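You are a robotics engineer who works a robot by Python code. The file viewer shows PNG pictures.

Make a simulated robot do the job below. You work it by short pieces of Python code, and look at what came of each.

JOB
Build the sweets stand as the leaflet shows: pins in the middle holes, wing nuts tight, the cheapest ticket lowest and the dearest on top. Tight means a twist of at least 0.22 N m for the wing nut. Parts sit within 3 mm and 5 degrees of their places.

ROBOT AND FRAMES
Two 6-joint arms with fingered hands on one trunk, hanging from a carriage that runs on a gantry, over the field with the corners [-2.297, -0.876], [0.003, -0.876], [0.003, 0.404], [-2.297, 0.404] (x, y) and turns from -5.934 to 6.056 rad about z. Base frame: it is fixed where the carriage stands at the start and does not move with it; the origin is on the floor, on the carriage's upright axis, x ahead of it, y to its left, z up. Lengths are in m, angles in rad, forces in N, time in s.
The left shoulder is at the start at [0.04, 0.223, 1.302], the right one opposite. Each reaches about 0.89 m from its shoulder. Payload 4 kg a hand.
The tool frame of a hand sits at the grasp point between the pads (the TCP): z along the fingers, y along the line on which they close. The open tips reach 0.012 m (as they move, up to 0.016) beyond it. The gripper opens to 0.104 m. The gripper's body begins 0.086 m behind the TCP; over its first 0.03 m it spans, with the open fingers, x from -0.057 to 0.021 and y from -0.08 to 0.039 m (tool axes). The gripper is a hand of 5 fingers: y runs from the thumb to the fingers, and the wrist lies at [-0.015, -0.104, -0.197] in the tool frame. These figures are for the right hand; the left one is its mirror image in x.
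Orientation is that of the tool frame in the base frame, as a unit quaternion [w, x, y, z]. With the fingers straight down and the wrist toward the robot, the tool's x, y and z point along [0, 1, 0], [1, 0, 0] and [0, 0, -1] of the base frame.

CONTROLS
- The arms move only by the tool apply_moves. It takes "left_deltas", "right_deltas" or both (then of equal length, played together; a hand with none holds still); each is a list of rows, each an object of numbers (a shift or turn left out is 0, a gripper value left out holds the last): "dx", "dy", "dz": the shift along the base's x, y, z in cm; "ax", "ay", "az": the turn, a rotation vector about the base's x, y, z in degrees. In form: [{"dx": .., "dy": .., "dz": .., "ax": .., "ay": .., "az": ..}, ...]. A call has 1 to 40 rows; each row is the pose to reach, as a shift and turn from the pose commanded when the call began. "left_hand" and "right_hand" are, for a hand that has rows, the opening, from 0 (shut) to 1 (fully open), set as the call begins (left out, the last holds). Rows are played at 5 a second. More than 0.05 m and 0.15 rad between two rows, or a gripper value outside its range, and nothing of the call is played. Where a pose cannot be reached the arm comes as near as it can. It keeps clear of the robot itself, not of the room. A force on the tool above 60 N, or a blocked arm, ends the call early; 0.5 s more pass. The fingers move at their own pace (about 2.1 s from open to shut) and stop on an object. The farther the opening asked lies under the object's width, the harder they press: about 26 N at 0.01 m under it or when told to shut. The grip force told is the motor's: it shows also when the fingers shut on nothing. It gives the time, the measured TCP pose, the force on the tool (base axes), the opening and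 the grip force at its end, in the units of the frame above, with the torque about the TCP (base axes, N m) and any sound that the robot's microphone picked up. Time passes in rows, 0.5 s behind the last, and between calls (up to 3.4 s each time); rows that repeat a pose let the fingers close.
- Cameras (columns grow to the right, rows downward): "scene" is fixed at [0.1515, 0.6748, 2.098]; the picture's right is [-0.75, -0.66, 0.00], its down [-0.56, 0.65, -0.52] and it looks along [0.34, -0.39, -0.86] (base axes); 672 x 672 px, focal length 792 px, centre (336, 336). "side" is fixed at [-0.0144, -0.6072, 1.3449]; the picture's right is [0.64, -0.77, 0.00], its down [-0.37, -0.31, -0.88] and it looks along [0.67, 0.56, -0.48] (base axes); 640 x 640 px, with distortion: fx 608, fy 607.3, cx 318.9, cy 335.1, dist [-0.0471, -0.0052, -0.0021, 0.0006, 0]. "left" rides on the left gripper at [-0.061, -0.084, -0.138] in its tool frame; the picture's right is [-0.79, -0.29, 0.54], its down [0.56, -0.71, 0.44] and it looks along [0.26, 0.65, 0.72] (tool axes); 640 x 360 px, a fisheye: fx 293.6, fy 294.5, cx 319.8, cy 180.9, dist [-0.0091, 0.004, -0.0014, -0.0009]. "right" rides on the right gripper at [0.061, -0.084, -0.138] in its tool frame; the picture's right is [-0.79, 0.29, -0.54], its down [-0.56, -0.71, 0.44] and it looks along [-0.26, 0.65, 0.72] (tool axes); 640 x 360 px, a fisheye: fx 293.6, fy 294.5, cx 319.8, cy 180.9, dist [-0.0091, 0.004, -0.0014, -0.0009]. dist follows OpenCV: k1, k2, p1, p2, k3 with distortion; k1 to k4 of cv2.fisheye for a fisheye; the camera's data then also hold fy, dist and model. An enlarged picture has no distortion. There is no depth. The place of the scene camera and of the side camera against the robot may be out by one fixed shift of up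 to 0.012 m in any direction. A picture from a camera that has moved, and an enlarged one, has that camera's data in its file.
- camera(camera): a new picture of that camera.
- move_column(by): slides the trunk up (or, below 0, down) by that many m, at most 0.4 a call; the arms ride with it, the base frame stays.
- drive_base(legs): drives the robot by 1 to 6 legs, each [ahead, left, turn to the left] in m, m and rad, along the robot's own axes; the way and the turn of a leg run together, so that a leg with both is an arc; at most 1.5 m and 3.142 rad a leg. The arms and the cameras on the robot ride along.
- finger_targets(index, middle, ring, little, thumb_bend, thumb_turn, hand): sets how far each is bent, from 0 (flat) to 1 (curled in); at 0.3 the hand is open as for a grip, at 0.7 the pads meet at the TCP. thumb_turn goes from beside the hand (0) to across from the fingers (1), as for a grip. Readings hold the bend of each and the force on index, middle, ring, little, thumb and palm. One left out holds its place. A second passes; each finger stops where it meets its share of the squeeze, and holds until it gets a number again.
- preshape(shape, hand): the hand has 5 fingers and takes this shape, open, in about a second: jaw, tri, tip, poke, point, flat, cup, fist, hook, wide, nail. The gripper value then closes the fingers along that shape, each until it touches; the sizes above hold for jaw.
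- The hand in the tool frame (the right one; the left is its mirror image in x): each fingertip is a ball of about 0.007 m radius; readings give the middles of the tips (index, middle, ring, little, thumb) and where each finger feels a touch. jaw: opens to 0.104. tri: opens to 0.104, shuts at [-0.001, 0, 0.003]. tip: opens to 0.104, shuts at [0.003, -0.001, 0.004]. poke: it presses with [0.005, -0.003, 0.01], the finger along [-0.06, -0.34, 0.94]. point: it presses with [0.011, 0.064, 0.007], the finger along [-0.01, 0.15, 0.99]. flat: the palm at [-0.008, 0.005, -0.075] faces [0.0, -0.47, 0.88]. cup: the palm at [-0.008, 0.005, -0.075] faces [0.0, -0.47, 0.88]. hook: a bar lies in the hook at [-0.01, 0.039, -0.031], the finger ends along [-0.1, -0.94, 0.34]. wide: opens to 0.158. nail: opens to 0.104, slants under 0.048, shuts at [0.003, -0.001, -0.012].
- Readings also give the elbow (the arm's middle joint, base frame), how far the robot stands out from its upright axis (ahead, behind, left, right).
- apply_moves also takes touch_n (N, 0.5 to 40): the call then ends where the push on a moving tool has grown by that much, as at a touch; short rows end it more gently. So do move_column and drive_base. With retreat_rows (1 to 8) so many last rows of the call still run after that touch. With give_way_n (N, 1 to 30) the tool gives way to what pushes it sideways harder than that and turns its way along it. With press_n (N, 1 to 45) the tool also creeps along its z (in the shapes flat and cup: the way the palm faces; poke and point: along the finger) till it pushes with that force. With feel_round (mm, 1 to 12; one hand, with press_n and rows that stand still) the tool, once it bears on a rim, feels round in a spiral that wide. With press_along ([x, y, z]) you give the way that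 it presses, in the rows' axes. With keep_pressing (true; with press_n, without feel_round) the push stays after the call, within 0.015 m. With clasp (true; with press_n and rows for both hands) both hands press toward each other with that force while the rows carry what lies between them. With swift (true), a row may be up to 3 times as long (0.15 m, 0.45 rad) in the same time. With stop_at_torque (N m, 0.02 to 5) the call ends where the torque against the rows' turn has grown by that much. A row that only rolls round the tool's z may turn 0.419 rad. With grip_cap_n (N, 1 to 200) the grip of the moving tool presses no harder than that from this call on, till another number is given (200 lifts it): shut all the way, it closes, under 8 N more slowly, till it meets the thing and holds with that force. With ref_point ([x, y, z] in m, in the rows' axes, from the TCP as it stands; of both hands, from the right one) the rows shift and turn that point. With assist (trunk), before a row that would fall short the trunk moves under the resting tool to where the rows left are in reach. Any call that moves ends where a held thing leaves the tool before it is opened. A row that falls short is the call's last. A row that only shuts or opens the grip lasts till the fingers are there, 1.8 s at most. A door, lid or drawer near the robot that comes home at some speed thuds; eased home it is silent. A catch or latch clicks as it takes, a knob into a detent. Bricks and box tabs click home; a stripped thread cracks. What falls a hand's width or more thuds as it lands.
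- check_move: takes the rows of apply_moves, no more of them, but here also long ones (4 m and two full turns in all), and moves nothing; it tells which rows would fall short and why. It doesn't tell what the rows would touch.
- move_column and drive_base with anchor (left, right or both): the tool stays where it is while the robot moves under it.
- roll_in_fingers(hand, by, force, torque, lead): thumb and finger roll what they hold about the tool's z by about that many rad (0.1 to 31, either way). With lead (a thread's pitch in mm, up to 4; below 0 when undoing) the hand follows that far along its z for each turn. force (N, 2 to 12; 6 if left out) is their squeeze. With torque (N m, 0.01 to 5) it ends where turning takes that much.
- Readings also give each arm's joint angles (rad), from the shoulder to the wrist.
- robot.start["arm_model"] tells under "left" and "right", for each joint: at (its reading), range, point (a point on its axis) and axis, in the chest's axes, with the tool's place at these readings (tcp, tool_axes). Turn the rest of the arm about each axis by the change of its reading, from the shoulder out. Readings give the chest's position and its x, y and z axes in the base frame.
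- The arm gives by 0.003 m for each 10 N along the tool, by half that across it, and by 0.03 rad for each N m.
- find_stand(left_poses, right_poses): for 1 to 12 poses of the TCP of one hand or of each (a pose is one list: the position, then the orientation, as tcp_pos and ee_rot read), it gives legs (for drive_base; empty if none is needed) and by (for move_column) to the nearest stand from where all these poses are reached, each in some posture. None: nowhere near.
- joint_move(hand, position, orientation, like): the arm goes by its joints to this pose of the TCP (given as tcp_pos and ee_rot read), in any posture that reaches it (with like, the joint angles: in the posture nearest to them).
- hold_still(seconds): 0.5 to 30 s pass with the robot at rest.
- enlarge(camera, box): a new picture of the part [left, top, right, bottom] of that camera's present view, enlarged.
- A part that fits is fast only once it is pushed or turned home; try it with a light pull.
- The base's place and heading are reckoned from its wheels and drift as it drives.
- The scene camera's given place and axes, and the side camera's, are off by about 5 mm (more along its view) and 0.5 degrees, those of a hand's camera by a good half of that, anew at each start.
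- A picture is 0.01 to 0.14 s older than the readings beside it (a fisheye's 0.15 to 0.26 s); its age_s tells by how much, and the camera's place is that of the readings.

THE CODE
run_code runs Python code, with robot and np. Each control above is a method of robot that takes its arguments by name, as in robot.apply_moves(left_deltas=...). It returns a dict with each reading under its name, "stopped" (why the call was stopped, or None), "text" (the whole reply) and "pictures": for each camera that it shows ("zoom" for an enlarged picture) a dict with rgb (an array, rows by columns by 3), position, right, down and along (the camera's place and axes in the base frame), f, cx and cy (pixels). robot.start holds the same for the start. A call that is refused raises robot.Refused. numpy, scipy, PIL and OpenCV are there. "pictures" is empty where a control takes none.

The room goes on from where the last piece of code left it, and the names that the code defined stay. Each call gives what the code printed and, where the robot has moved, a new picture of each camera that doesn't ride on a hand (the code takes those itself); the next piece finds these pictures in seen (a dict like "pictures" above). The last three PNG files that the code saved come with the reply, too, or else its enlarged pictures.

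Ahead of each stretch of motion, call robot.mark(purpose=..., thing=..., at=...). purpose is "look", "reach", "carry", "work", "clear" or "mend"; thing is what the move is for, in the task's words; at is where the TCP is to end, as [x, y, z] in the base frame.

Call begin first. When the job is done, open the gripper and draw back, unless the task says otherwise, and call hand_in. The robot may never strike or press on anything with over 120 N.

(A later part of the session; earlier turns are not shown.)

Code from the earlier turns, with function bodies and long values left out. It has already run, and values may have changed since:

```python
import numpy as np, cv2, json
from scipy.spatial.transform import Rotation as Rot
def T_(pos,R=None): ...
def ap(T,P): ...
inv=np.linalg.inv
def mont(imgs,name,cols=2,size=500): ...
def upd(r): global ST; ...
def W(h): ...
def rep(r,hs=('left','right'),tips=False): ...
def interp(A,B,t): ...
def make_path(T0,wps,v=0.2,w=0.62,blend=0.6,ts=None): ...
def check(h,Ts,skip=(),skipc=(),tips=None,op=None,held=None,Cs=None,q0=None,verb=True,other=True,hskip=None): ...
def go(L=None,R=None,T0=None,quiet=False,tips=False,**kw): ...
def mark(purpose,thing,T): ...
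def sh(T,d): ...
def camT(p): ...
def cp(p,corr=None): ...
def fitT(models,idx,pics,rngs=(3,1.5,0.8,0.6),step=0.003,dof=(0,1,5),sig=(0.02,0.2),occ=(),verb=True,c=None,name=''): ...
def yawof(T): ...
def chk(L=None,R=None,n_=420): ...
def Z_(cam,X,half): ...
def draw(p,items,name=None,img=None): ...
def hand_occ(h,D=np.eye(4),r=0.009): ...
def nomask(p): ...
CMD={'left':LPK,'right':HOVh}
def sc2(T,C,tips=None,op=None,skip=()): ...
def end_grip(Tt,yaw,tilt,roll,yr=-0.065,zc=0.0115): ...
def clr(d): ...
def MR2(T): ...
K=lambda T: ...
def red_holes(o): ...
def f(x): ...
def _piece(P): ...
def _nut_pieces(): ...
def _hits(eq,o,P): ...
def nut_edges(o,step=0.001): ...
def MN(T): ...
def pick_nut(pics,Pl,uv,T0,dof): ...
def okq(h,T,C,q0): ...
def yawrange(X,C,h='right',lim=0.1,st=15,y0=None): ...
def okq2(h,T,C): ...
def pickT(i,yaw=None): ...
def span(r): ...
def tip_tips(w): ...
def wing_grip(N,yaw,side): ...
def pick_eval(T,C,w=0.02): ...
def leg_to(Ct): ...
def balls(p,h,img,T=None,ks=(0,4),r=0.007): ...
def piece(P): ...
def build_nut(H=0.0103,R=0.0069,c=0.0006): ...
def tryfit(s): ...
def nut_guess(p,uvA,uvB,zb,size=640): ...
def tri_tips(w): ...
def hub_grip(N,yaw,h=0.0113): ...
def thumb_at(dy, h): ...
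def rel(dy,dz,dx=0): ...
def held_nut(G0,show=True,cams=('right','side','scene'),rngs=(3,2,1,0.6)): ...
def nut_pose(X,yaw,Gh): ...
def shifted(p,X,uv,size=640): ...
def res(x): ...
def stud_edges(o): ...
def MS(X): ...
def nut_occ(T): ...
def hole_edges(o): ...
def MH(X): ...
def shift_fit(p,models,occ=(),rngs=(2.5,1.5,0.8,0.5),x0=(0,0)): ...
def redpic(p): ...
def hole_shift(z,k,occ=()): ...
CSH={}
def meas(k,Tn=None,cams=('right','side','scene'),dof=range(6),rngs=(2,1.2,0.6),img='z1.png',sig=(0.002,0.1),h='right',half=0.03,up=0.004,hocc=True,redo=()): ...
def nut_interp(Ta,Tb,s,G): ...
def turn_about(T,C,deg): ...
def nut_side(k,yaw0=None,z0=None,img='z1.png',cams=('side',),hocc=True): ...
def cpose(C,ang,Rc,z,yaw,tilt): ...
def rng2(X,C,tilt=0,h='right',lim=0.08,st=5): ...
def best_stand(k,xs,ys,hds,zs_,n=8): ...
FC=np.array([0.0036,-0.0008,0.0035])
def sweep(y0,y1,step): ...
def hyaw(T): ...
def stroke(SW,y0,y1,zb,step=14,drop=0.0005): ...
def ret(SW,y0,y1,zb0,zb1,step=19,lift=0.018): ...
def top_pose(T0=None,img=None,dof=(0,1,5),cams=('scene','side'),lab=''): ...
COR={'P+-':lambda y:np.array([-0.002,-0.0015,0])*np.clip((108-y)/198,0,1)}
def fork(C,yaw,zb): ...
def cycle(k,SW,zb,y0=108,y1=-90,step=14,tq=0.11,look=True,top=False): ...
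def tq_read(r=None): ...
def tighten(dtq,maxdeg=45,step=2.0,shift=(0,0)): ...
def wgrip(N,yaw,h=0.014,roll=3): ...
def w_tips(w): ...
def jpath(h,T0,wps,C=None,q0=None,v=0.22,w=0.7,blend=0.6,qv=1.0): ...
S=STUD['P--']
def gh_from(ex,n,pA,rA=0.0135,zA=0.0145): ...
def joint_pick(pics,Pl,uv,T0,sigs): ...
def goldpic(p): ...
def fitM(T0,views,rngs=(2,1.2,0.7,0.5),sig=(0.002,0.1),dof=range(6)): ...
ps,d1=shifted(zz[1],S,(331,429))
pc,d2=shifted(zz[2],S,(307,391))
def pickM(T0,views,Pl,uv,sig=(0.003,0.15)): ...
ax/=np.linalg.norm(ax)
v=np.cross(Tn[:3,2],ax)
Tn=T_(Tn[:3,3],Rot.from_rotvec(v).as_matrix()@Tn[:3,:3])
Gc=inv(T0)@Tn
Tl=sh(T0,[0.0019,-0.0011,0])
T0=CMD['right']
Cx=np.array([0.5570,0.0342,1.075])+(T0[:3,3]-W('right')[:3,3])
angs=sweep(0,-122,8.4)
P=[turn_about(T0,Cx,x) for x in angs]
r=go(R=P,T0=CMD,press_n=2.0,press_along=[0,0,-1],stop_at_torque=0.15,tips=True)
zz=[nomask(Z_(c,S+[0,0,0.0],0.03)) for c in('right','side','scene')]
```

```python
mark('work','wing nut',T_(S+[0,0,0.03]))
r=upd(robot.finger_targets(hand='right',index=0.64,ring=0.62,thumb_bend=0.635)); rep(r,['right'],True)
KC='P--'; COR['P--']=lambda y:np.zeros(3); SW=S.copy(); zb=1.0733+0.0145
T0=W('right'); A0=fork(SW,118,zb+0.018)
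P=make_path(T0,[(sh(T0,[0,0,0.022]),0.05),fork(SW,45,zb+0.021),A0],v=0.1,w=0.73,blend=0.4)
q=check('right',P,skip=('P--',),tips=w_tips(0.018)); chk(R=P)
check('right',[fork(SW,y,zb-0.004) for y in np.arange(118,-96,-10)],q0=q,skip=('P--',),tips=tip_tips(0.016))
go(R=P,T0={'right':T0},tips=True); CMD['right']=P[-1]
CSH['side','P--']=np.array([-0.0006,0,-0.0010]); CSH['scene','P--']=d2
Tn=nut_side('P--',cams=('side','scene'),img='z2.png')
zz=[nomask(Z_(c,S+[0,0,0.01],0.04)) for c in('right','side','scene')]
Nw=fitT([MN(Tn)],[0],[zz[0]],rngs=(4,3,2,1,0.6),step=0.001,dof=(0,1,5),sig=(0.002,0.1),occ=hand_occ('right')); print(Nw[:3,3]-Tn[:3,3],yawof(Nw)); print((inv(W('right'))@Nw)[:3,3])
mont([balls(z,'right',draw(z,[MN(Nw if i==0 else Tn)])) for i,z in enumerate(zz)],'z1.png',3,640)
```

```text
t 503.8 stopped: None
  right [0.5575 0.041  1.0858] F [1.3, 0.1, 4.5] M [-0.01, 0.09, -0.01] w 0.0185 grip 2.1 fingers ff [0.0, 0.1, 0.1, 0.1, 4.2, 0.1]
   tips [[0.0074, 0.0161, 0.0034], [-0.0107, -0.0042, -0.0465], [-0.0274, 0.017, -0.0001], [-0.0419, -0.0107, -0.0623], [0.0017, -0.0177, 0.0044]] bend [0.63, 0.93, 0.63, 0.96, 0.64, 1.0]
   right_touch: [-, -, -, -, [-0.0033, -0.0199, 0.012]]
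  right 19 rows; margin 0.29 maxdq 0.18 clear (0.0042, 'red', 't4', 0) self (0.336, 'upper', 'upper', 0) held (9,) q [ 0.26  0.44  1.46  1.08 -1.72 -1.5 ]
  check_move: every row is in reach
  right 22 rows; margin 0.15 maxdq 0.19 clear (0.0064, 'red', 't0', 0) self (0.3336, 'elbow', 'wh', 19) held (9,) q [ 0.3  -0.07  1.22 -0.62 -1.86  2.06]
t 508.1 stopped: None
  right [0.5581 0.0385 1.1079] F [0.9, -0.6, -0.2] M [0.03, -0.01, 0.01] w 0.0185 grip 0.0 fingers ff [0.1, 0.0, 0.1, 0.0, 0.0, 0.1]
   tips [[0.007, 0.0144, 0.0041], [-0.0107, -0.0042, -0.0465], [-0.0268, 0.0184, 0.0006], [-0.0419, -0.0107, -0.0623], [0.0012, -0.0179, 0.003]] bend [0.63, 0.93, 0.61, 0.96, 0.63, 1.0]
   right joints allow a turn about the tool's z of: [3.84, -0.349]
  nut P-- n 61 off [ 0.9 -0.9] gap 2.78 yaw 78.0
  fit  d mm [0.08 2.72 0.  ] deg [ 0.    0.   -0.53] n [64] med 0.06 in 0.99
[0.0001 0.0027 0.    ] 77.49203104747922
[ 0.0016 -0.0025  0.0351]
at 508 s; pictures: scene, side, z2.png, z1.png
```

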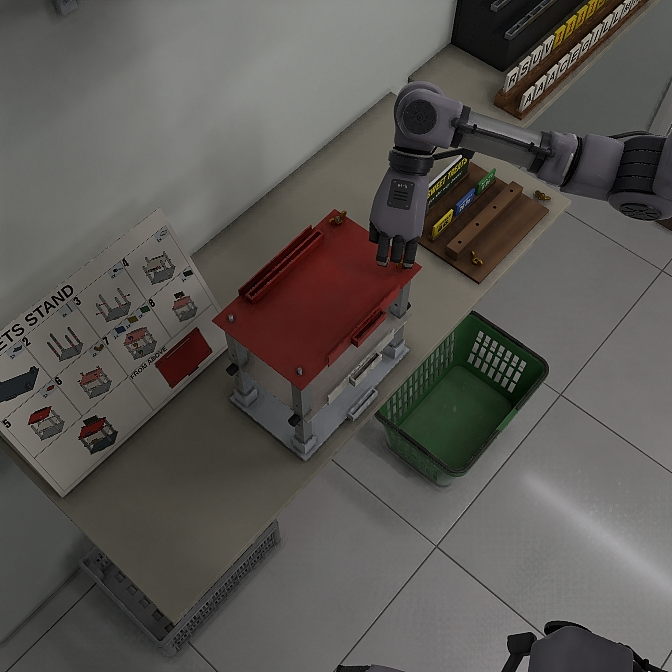

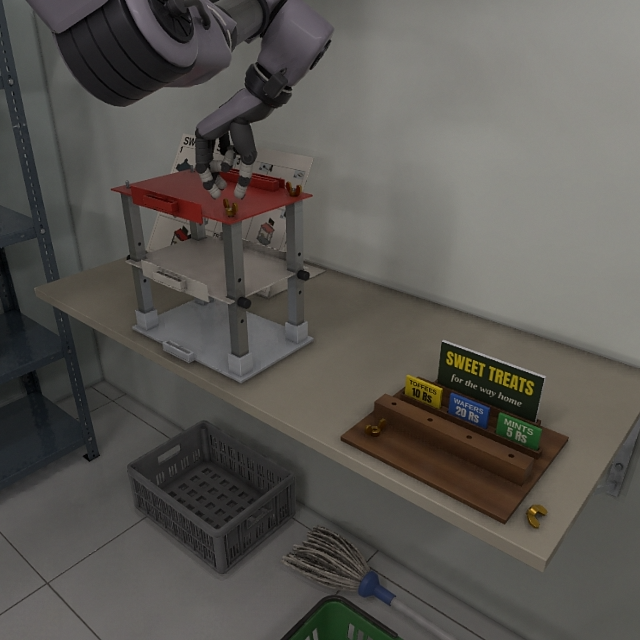

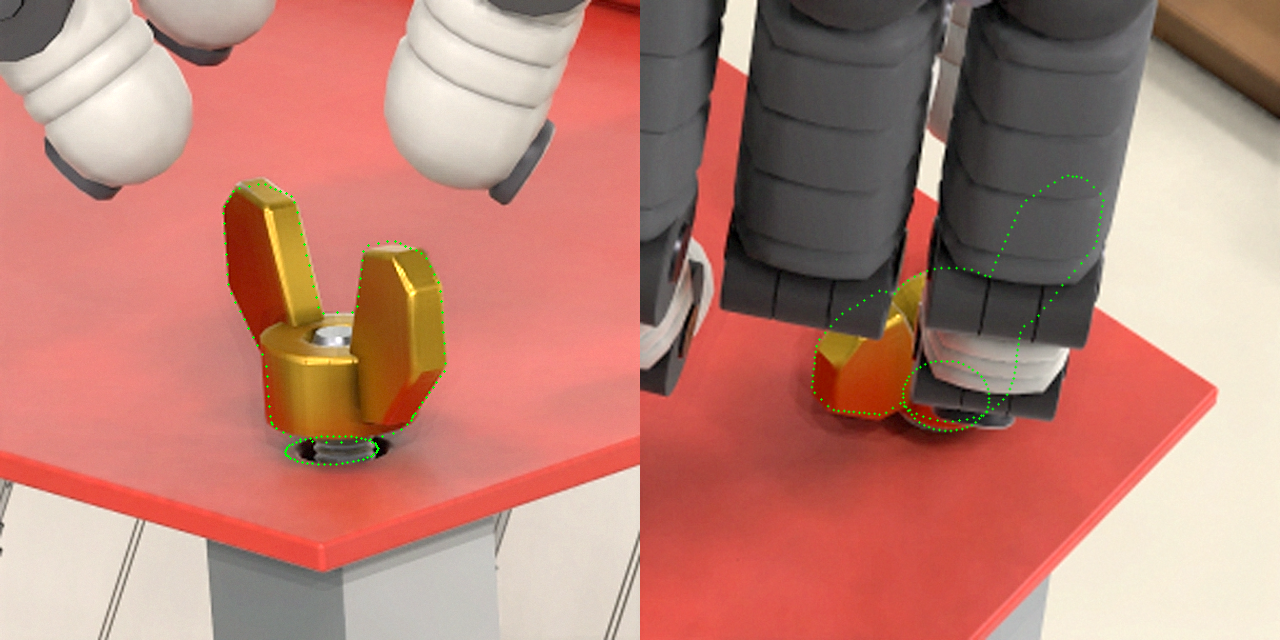

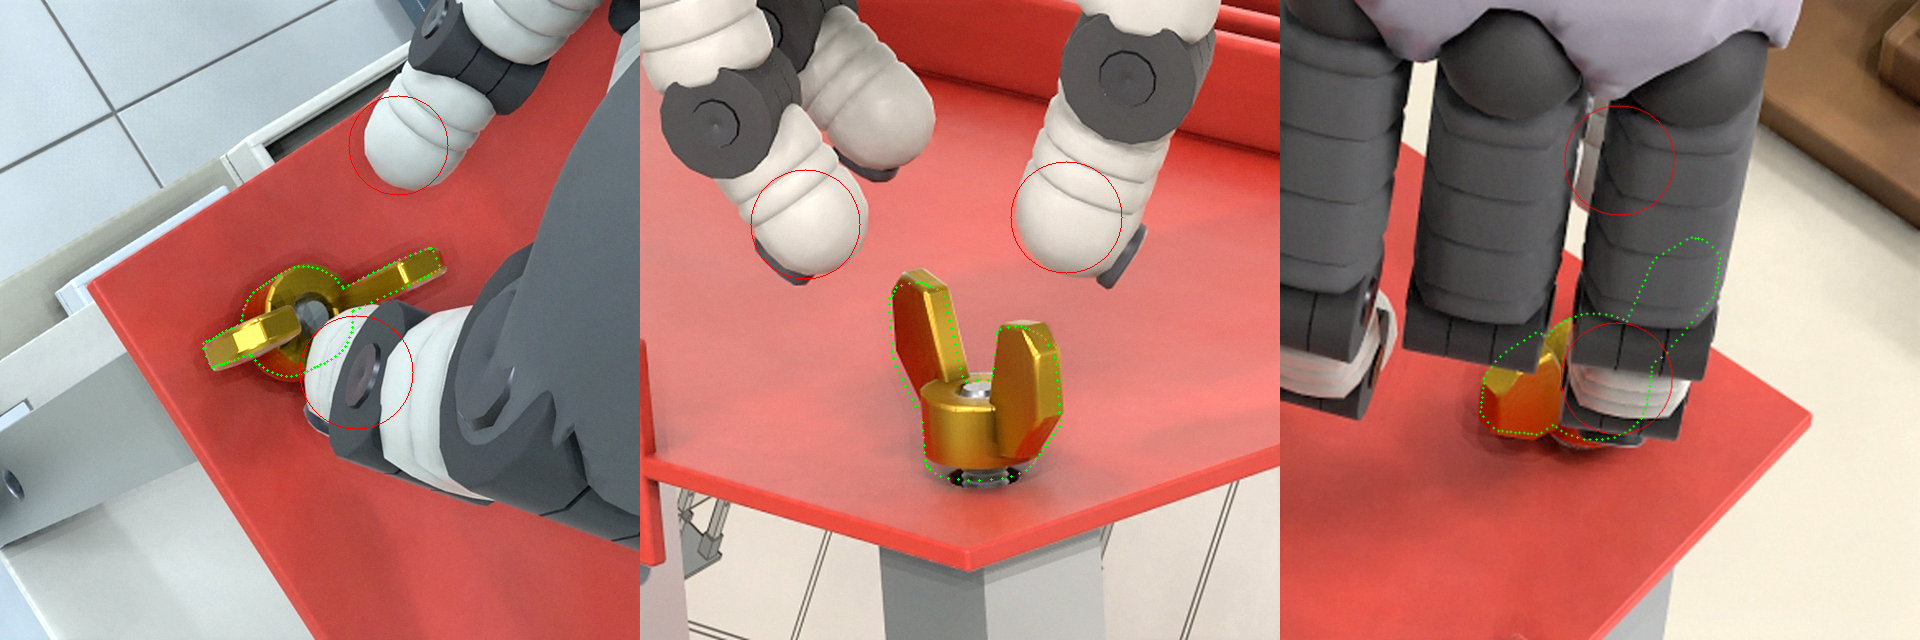

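```python
SW=S+np.array([0.0025,-0.0014,0]); zb+=0.001
top_pose(lab='rest')
P=stroke(SW,118,-80,zb); mark('work','wing nut',P[-1])
r=go(R=P,T0=CMD,stop_at_torque=0.12,right_hand=0.145,tips=True); CMD['right']=P[-1] if r['stopped'] is None else W('right'); zb-=0.0005
top_pose(lab='end'); Tn=nut_side('P--',yaw0=80)
```

```text
top rest off base [ 1.6 -0.2 -0.1] yaw 0.21 corners {'P--': [2.0, -0.5], 'P+-': [2.0, 0.0], 'P++': [1.1, 0.0], 'P-+': [1.1, -0.5]}
t 512.3 stopped: None
  right [0.5545 0.0309 1.0926] F [0.0, -4.4, 3.2] M [0.02, 0.0, 0.04] w 0.0149 grip 0.6 tip ff [1.0, 0.0, 0.0, 0.1, 4.4, 0.0]
   tips [[0.0071, 0.0121, 0.0044], [-0.0096, -0.0037, -0.0497], [-0.0258, -0.0073, -0.057], [-0.0428, -0.009, -0.0643], [-0.0007, -0.0095, 0.0004]] bend [0.66, 0.94, 0.96, 0.98, 0.65, 1.0]
   right_touch: [[0.0008, 0.0105, 0.0041], -, -, -, [0.0047, -0.016, 0.0001]] | right joints allow a turn about the tool's z of: [0.524, -4.014]
  top end off base [ 1.6  0.8 -0.1] yaw -0.53 corners {'P--': [0.4, 1.5], 'P+-': [0.4, 0.2], 'P++': [2.7, 0.2], 'P-+': [2.7, 1.5]}
  nut P-- n 35 off [-0.5  2.5] gap 2.63 yaw 84.4
at 512 s; pictures: scene, side, z1.png
```

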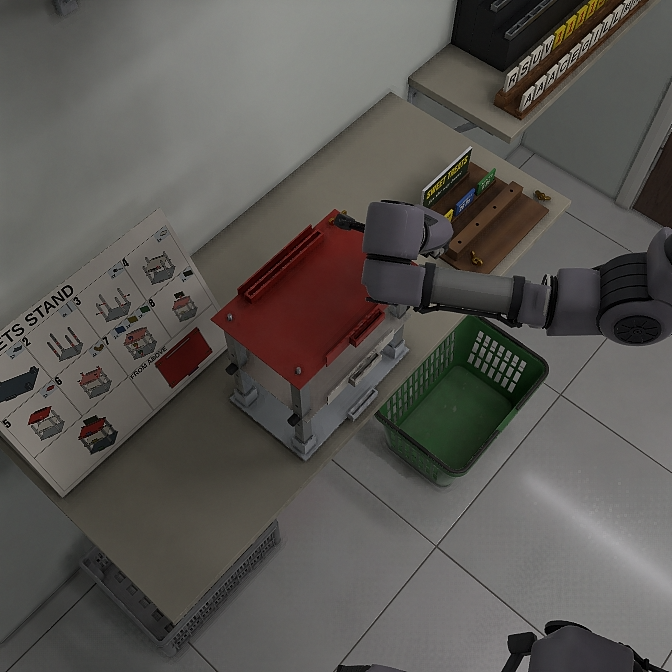

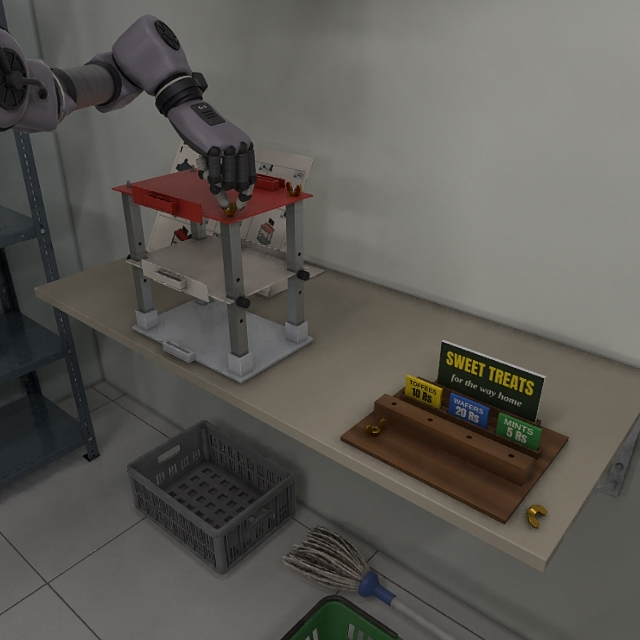

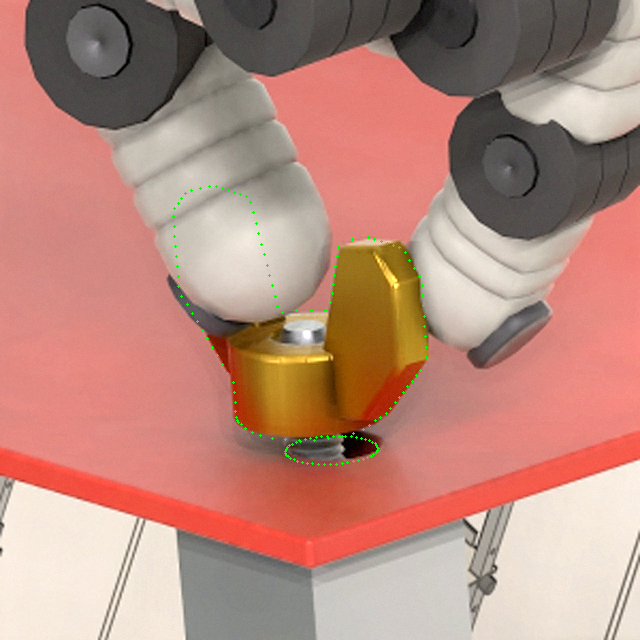

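```python
COR['P--']=lambda y:np.array([-0.001,0.002,0])*np.clip((118-y)/198,0,1)
P=ret(SW,hyaw(CMD['right']),118,zb,zb-0.0008); zb-=0.0008; mark('work','wing nut',P[-1]); go(R=P,T0=CMD,right_hand=0.165,tips=True); CMD['right']=P[-1]
Tn=nut_side('P--',yaw0=82)
zz=[nomask(Z_(c,S+[0,0,0.01],0.04)) for c in('right','side')]
Nw=fitT([MN(Tn)],[0],[zz[0]],rngs=(4,3,2,1,0.6),step=0.001,dof=(0,1,5),sig=(0.002,0.1),occ=hand_occ('right')); print((inv(W('right'))@Nw)[:3,3])
mont([balls(z,'right',draw(z,[MN(Nw if i==0 else Tn)])) for i,z in enumerate(zz)],'z2.png',2,640)
P=stroke(SW,118,-80,zb); mark('work','wing nut',P[-1])
r=go(R=P,T0=CMD,stop_at_torque=0.12,tips=True); CMD['right']=P[-1] if r['stopped'] is None else W('right'); zb-=0.0005
top_pose(lab='end'); Tn=nut_side('P--',yaw0=80)
```

```text
t 515.4 stopped: None
  right [0.5599 0.0368 1.1083] F [-0.4, 0.5, 0.1] M [-0.01, 0.0, -0.03] w 0.0149 grip 0.0 tip ff [0.1, 0.0, 0.0, 0.0, 0.0, 0.1]
   tips [[0.0069, 0.015, 0.0053], [-0.01, -0.0041, -0.0469], [-0.0257, -0.0066, -0.0544], [-0.0428, -0.0086, -0.0622], [0.0007, -0.017, 0.0041]] bend [0.63, 0.93, 0.95, 0.96, 0.63, 1.0]
   right joints allow a turn about the tool's z of: [3.84, -0.349]
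  nut P-- n 59 off [-0.7  0.3] gap 2.80 yaw 84.3
  fit  d mm [0.49 2.34 0.  ] deg [ 0.    0.   -1.09] n [55] med 0.06 in 0.90
[0.003  0.0011 0.0355]
t 519.3 stopped: None
  right [0.5544 0.0333 1.0903] F [0.5, 0.2, 0.3] M [0.02, 0.0, 0.08] w 0.017 grip 0.0 tip ff [1.7, 0.0, 0.0, 0.0, 1.1, 0.1]
   tips [[0.0068, 0.0146, 0.0032], [-0.01, -0.0041, -0.0469], [-0.0257, -0.0066, -0.0544], [-0.0428, -0.0086, -0.0622], [0.0007, -0.017, 0.0041]] bend [0.64, 0.93, 0.95, 0.96, 0.63, 1.0]
   right_touch: [[0.0008, 0.0135, 0.004], -, -, -, [0.0064, -0.014, 0.0037]] | right joints allow a turn about the tool's z of: [0.524, -4.014]
  top end off base [ 0.1  0.4 -0.1] yaw 0.04 corners {'P--': [0.1, 0.4], 'P+-': [0.1, 0.5], 'P++': [-0.0, 0.5], 'P-+': [-0.0, 0.4]}
  nut P-- n 44 off [ 0.1 -0.5] gap 2.02 yaw 82.5
at 519 s; pictures: scene, side, z2.png, z1.png
```

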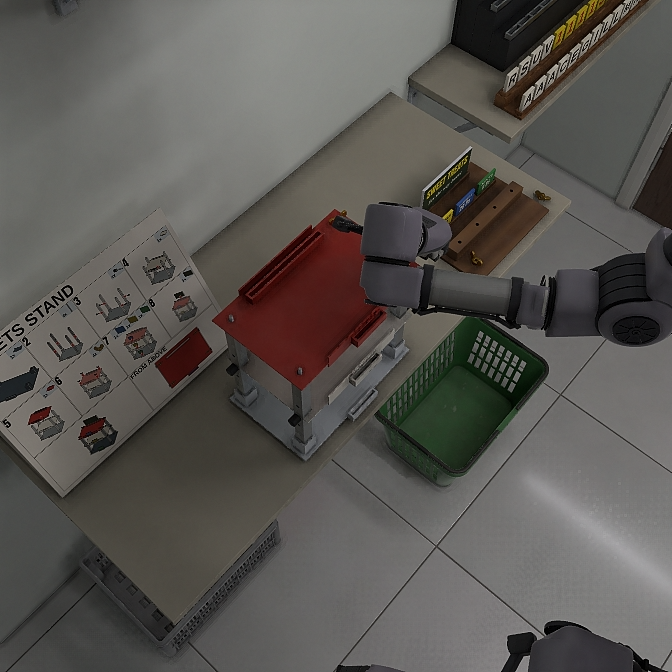

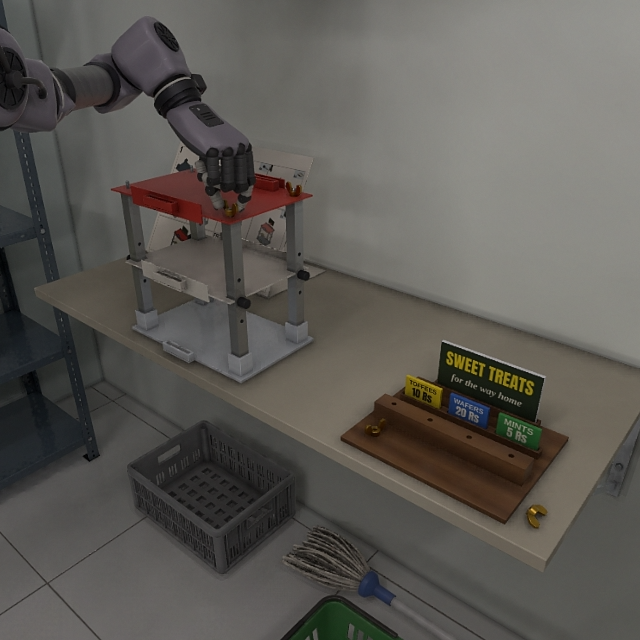

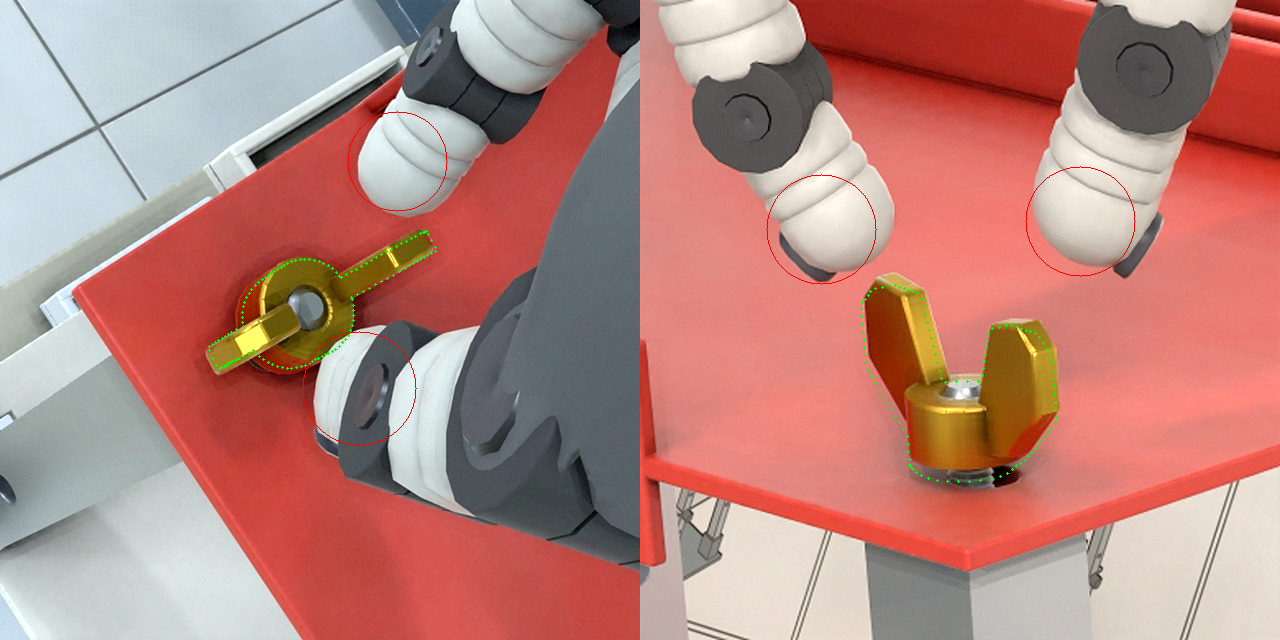

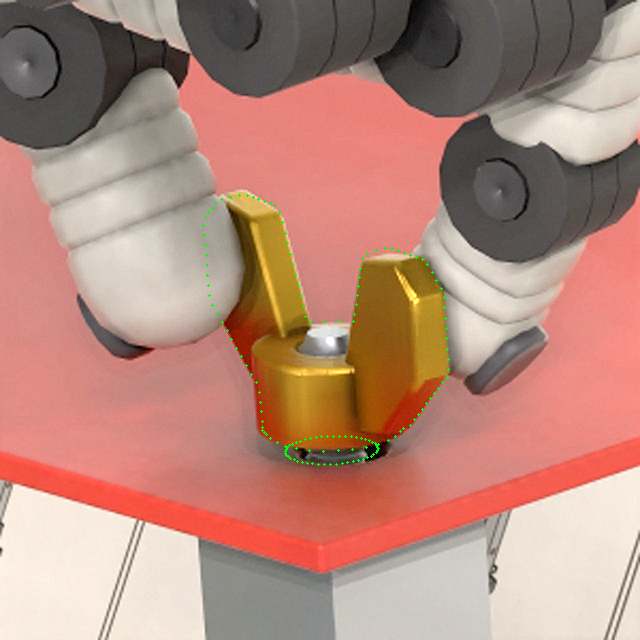

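```python
def rundown(k,SW,zb,y0,y1,nmax,step=14):
    for i in range(nmax):
        r,T=cycle(k,SW,zb,y0=y0,y1=y1,step=step,tq=0.11,look=False); zb-=0.0005
        ff=r['right_finger forces']
        if r['stopped'] or max(ff)>3.5: break
    return r,zb
r,zb=rundown('P--',SW,zb,118,-80,6)
tq_read(r); top_pose(lab='now'); Tn=nut_side('P--')
```

```text
t 526.4 stopped: None
  right [0.5533 0.0347 1.0904] F [-0.2, -0.1, 0.4] M [-0.02, -0.03, 0.04] w 0.0169 grip 0.0 tip ff [1.8, 0.0, 0.0, 0.1, 1.0, 0.0]
   right_touch: [[0.0028, 0.0127, 0.004], -, -, -, [0.0075, -0.0137, 0.0032]] | right joints allow a turn about the tool's z of: [0.524, -4.014]
  yaw -79.8
t 533.7 stopped: None
  right [0.5539 0.0327 1.0894] F [1.9, -1.4, -0.2] M [0.0, -0.03, 0.01] w 0.0163 grip 0.0 tip ff [2.0, 0.1, 0.0, 0.1, 0.7, 0.0]
   right_touch: [[0.0018, 0.013, 0.0039], -, -, -, [0.008, -0.0142, 0.0025]] | right joints allow a turn about the tool's z of: [0.524, -4.014]
  yaw -79.9
t 541.1 stopped: None
  right [0.5541 0.0338 1.0891] F [-0.4, -1.5, 0.8] M [0.01, 0.02, 0.04] w 0.0135 grip 3.0 tip ff [1.4, 0.0, 0.0, 0.0, 1.2, 0.0]
   right_touch: [[0.0011, 0.0088, 0.0038], -, -, -, [0.0062, -0.0091, 0.0016]] | right joints allow a turn about the tool's z of: [0.524, -4.014]
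  yaw -80.0
t 544.0 stopped: None
  right [0.5561 0.0319 1.0818] F [-2.0, 2.0, 9.9] M [-0.02, -0.05, 0.07] w 0.0185 grip 5.0 tip ff [5.6, 0.0, 0.0, 0.1, 7.2, 0.1]
   right_touch: [[0.0097, 0.0141, 0.0123], -, -, -, [0.0028, -0.0172, 0.0081]] | right hand out of reach, approached as far as the arm can: row 7 (row 7: joint 5 at its end (1 is at the shoulder); short by 0.001 m and 0.052 rad) | right joints allow a turn about the tool's z of: [0.0, -4.712]
  yaw -119.3
  torque: wrist Mz 0.070 fingers 0.204 (span 32.1 mm) yaw -119.3
  top now off base [ 1.5 -1.1 -0.1] yaw 1.09 corners {'P--': [3.9, -2.4], 'P+-': [3.8, 0.3], 'P++': [-0.9, 0.2], 'P-+': [-0.9, -2.5]}
  nut P-- n 25 off [ 0.2 -3.2] gap 1.33 yaw 44.7
at 544 s; pictures: scene, side, z1.png
```

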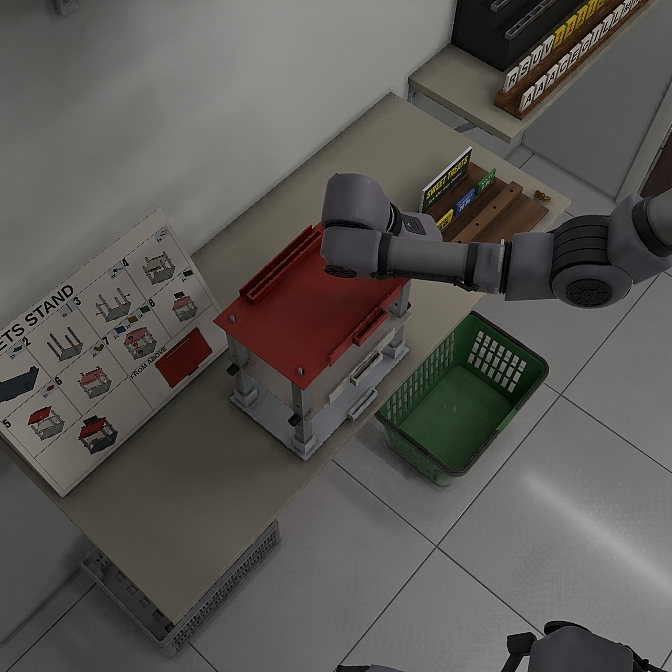

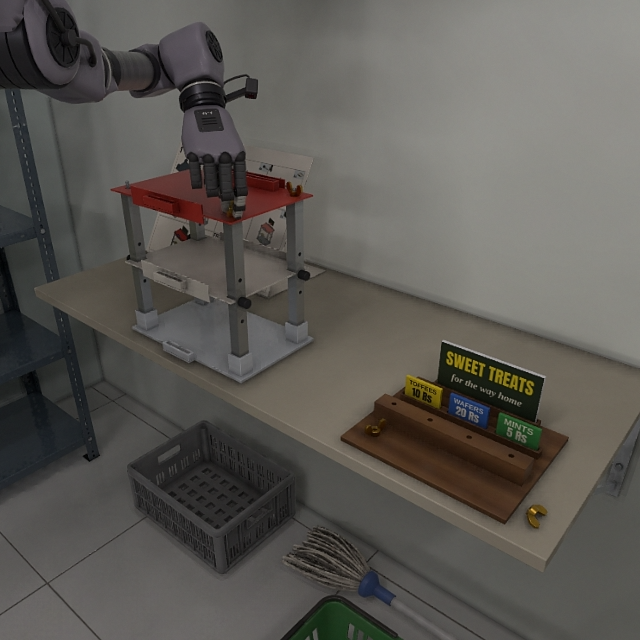

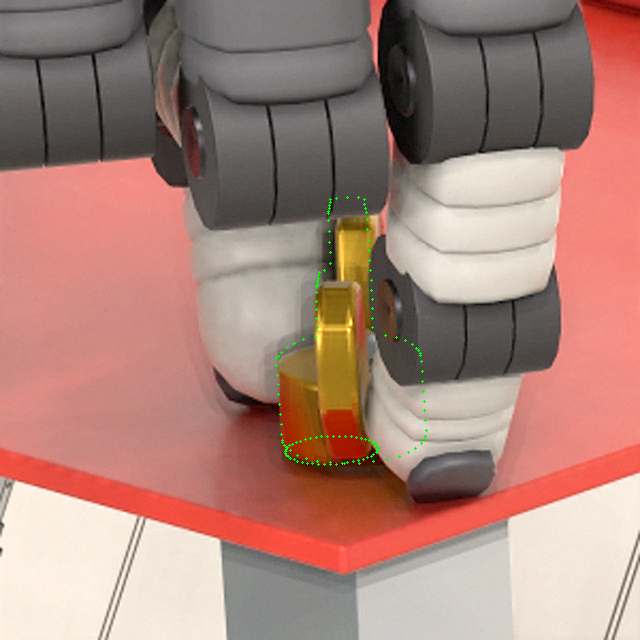

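```python
class Halt(Exception): pass
def goc(P,h='right',allow=False,T0=None,**kw):
    """play rows from the commanded pose, keep CMD right; halts on an unexpected stop"""
    r=go(**{'R' if h=='right' else 'L':P},T0=CMD if T0 is None else {h:T0},**kw); bad=r['stopped'] is not None or 'out of reach' in r['text']
    CMD[h]=W(h) if bad else P[-1]
    if bad and not allow: rep(r,[h]); raise Halt(r['stopped'])
    return r
T0=W('right'); C=ap(T0,FC); print(T0)
P=[sh(turn_about(T0,C,a_),[0,0,z_]) for a_,z_ in((1,0.004),(6,0.009),(13,0.016),(21,0.025))]
mark('mend','wing nut',P[-1])
r=goc(P,T0=T0,allow=True,right_hand=0.2,tips=True); print(hyaw(W('right')),W('right')[:3,2])
top_pose(lab='now'); Tn=nut_side('P--')
```

```text
[[ 0.8722 -0.4892  0.0035  0.5561]
 [-0.4892 -0.8721  0.0047  0.0319]
 [ 0.0008 -0.0058 -1.      1.0818]
 [ 0.      0.      0.      1.    ]]
t 545.3 stopped: None
  right [0.5527 0.0291 1.103 ] F [0.8, -0.1, 0.2] M [0.0, -0.05, -0.01] w 0.0213 grip 0.2 tip ff [0.0, 0.1, 0.0, 0.0, 0.0, 0.1]
   tips [[0.0068, 0.0162, 0.0035], [-0.0103, -0.0039, -0.0481], [-0.0262, -0.0068, -0.0543], [-0.0421, -0.0101, -0.0613], [-0.0006, -0.0198, 0.0032]] bend [0.63, 0.93, 0.95, 0.96, 0.62, 1.0]
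   right joints allow a turn about the tool's z of: [0.0, -4.189]
-98.12622596051239 [ 0.0007  0.0033 -1.    ]
  top now off base [ 2.3 -0.2 -0.1] yaw 0.63 corners {'P--': [3.7, -1.0], 'P+-': [3.7, 0.6], 'P++': [0.9, 0.5], 'P-+': [0.9, -1.0]}
  nut P-- n 40 off [-0.5 -3.4] gap 1.51 yaw 41.8
at 545 s; pictures: scene, side, z1.png
```

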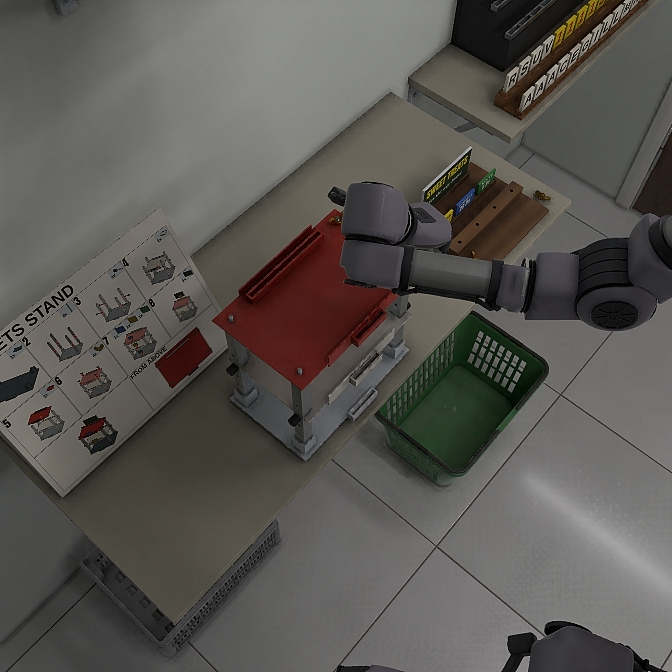

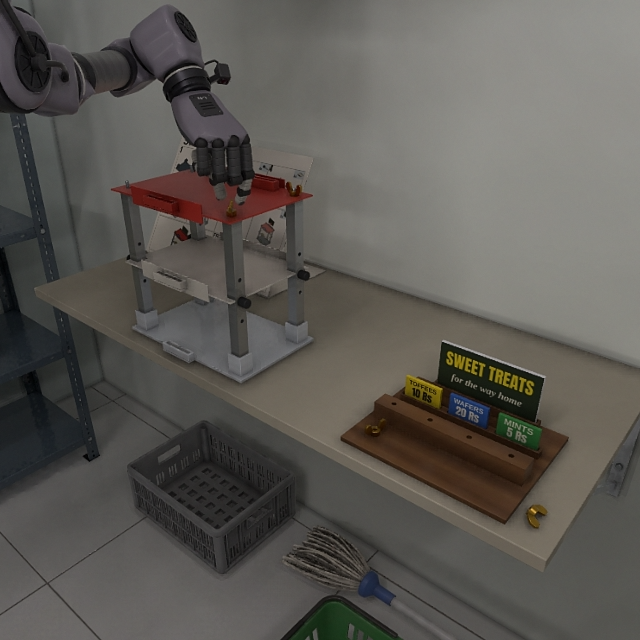

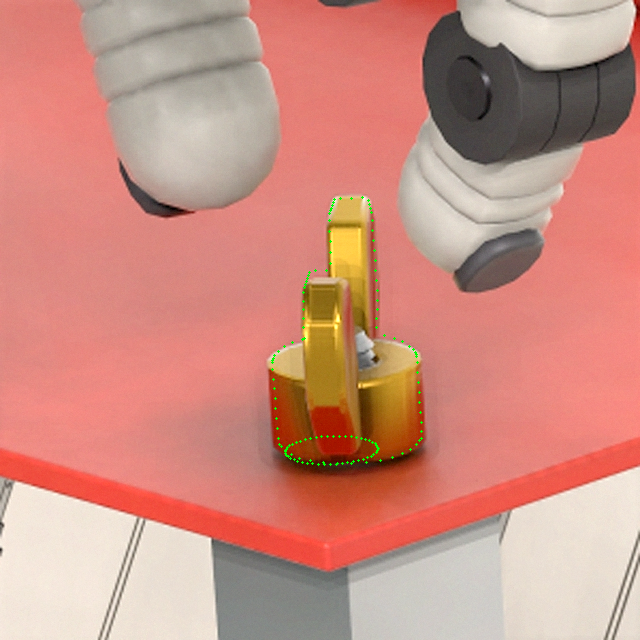

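```python
def cycle(k,SW,zb,y0=108,y1=-90,step=14,tq=0.11,look=False,op=None):
    P=ret(SW,hyaw(CMD['right']),y0,ap(CMD['right'],FC)[2],zb,lift=0.0195); mark('work','wing nut',P[-1])
    r=goc(P,quiet=True,allow=True,**({} if op is None else {'right_hand':op}))
    if r['stopped']:
        print('  return stopped:',r['stopped']); T0=CMD['right']
        P=ret(SW,hyaw(T0),y0,ap(T0,FC)[2],zb,lift=0.0195); goc(P,quiet=True)
    T=nut_side(k,yaw0=None,z0=zb-0.012) if look else None
    P=stroke(SW,y0,y1,zb,step); P[0]=sh(P[0],[0,0,0.001]); mark('work','wing nut',P[-1]); r=goc(P,allow=True,stop_at_torque=tq)
    if 'out of reach' in r['text'] or (r['stopped'] and 'torque' not in r['stopped']): raise Halt(r['text'][-200:])
    print('  yaw %.1f'%hyaw(W('right'))); return r,T
CMD['right']=W('right'); COR['P--']=lambda y:np.zeros(3)
SW=np.array([0.5580,0.0335,1.08]); zb=1.083
P=ret(SW,hyaw(CMD['right']),80,ap(CMD['right'],FC)[2],zb,lift=0.0195); mark('work','wing nut',P[-1]); goc(P,right_hand=0.175,tips=True)
Tn=nut_side('P--',yaw0=42,cams=('side','scene'),img='z2.png')
zz=[nomask(Z_(c,S+[0,0,0.01],0.04)) for c in('right','side','scene')]
Nw=fitT([MN(Tn)],[0],[zz[0]],rngs=(4,3,2,1,0.6),step=0.001,dof=(0,1,5),sig=(0.002,0.1),occ=hand_occ('right')); print((inv(W('right'))@Nw)[:3,3])
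mont([balls(z,'right',draw(z,[MN(Nw if i==0 else Tn)])) for i,z in enumerate(zz)],'z1.png',3,640)
```

```text
t 548.1 stopped: None
  right [0.564  0.0326 1.1068] F [-1.0, 0.6, 0.1] M [0.01, -0.01, -0.03] w 0.0177 grip 0.1 tip ff [0.2, 0.0, 0.0, 0.1, 0.1, 0.0]
   tips [[0.0071, 0.0145, 0.0047], [-0.0103, -0.0039, -0.0481], [-0.0262, -0.0068, -0.0543], [-0.0424, -0.0104, -0.0606], [-0.0004, -0.017, 0.0035]] bend [0.64, 0.93, 0.95, 0.96, 0.64, 1.0]
   right joints allow a turn about the tool's z of: [3.142, -1.047]
  nut P-- n 42 off [ 1.1 -1. ] gap 0.41 yaw 41.2
  fit  d mm [2.22 0.31 0.  ] deg [ 0.   0.  -9.2] n [50] med 0.13 in 0.92
[0.0038 0.     0.0364]
at 548 s; pictures: scene, side, z2.png, z1.png
```

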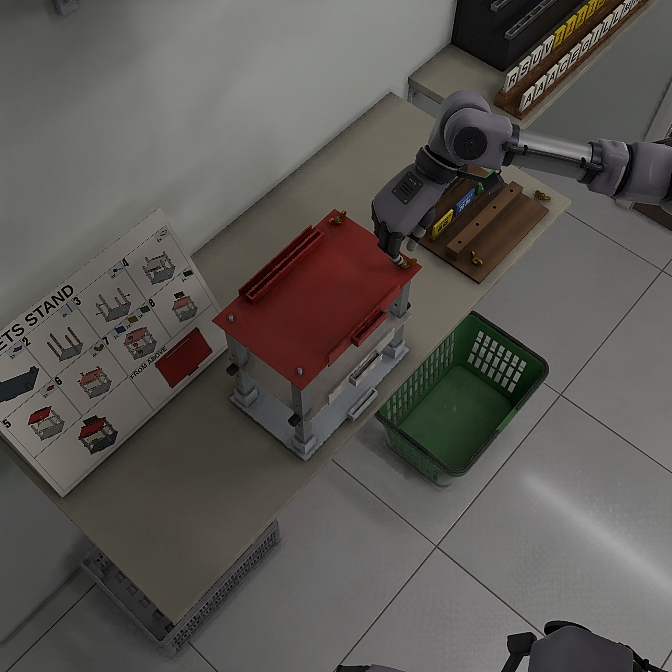

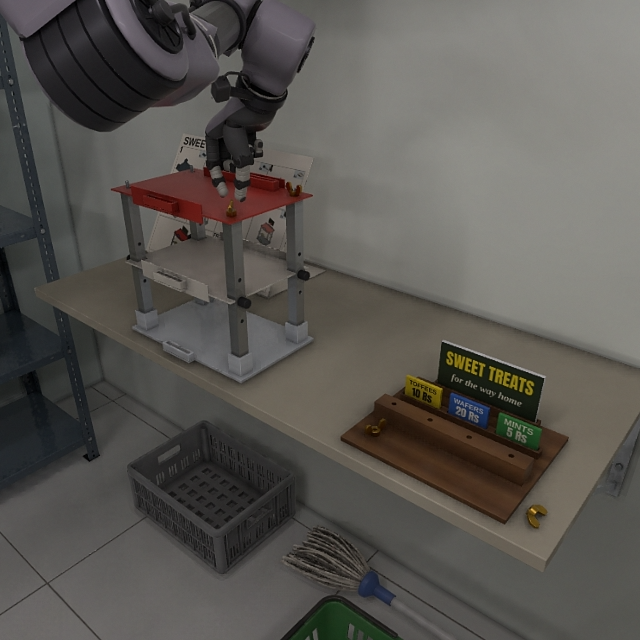

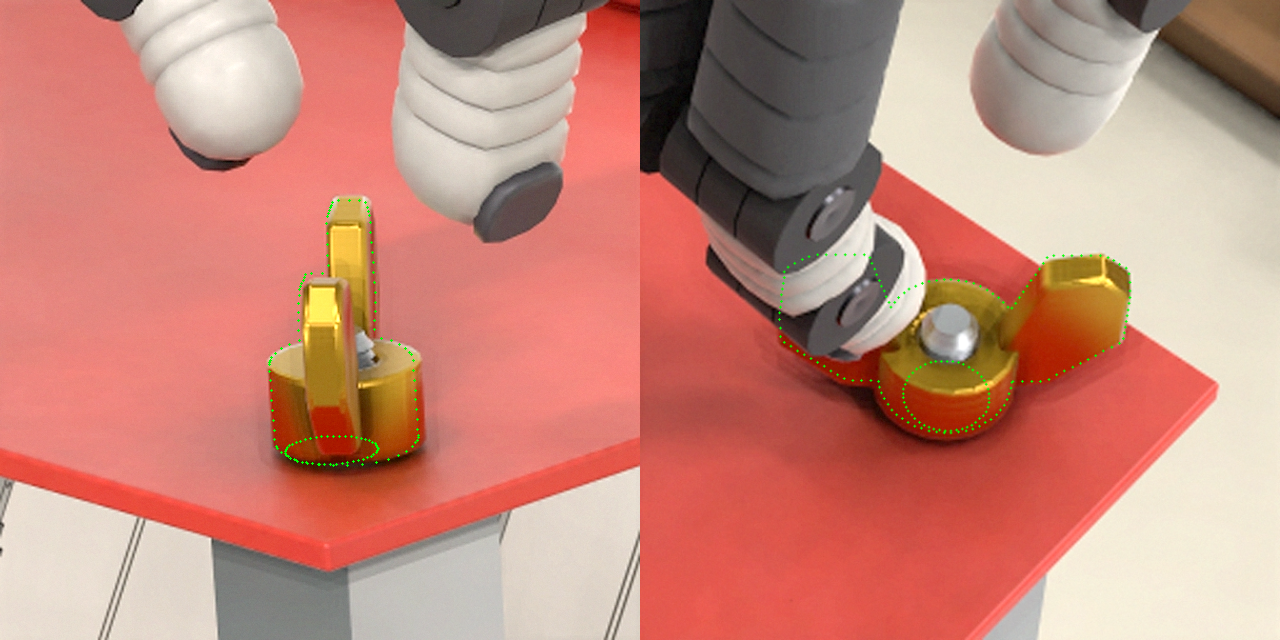

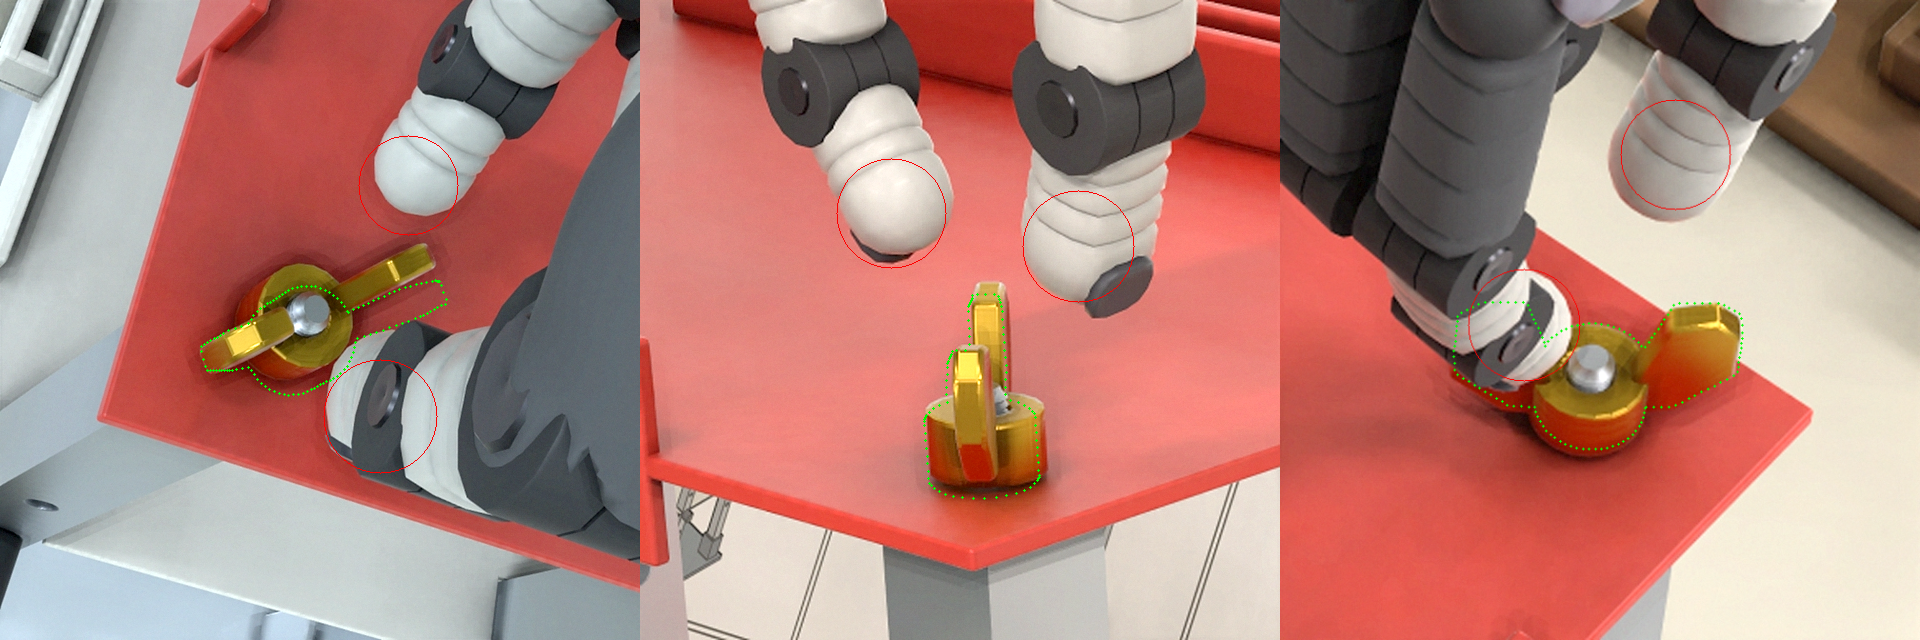

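```python
SW=np.array([0.5563,0.0337,1.08]); zb=1.0828
P=stroke(SW,80,-80,zb); P[0]=sh(P[0],[0,0,0.001]); mark('work','wing nut',P[-1]); r=goc(P,allow=True,stop_at_torque=0.11,tips=True)
top_pose(lab='end')
def rundown(k,SW,zb,y0,y1,nmax,step=14):
    for i in range(nmax):
        zb=max(zb-0.0005,1.0822); r,T=cycle(k,SW,zb,y0=y0,y1=y1,step=step,tq=0.11)
        ff=r['right_finger forces']
        if r['stopped'] or max(ff)>3.0 or r['right_grip_force']>1: break
    return r,zb
if not r['stopped'] and max(r['right_finger forces'])<3 and r['right_grip_force']<1:
    r,zb=rundown('P--',SW,zb,118,-80,3)
tq_read(r); top_pose(lab='now'); Tn=nut_side('P--')
```

```text
t 551.7 stopped: None
  right [0.5556 0.0333 1.0874] F [0.1, -0.5, 0.2] M [0.01, 0.01, 0.01] w 0.0183 grip 0.8 tip ff [0.8, 0.1, 0.0, 0.0, 0.7, 0.0]
   tips [[0.007, 0.0139, 0.0035], [-0.0095, -0.004, -0.0516], [-0.0262, -0.0058, -0.058], [-0.0422, -0.0089, -0.0653], [-0.0009, -0.0154, 0.0018]] bend [0.65, 0.95, 0.97, 0.98, 0.63, 1.0]
   right_touch: [[0.0005, 0.0127, 0.0041], -, -, -, [0.0051, -0.0133, 0.0016]] | right joints allow a turn about the tool's z of: [0.524, -4.014]
  top end off base [ 0.   0.5 -0.1] yaw 0.12 corners {'P--': [0.3, 0.4], 'P+-': [0.3, 0.7], 'P++': [-0.2, 0.7], 'P-+': [-0.2, 0.4]}
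t 558.8 stopped: None
  right [0.5541 0.0305 1.0841] F [-0.5, 0.2, 0.6] M [0.01, -0.03, 0.06] w 0.0184 grip 0.0 tip ff [1.2, 0.0, 0.1, 0.0, 1.4, 0.1]
   right_touch: [[0.0012, 0.0123, 0.004], -, -, -, [0.0057, -0.0142, 0.0039]] | right joints allow a turn about the tool's z of: [0.524, -4.014]
  yaw -80.5
t 565.2 stopped: stopped in row 15 (right hand): the torque grew by the amount asked; the commanded pose is now the measured one
  right [0.5584 0.0305 1.0849] F [-0.9, -1.0, 0.2] M [0.0, 0.02, 0.09] w 0.0178 grip 0.1 tip ff [1.1, 0.0, 0.0, 0.1, 3.2, 0.0]
   right_touch: [[0.001, 0.0129, 0.0041], -, -, -, [0.0065, -0.0149, 0.0035]] | right joints allow a turn about the tool's z of: [1.571, -2.967] | stopped in row 15 (right hand): the torque grew by the amount asked; the commanded pose is now the measured one
  yaw -24.2
  torque: wrist Mz 0.090 fingers 0.060 (span 28.3 mm) yaw -24.2
  top now off base [ 1.7  0.  -0.1] yaw -0.11 corners {'P--': [1.4, 0.2], 'P+-': [1.4, -0.1], 'P++': [1.9, -0.1], 'P-+': [1.9, 0.2]}
  nut P-- n 47 off [ 0.3 -0.9] gap -0.50 yaw 124.4
at 565 s; pictures: scene, side, z1.png
```

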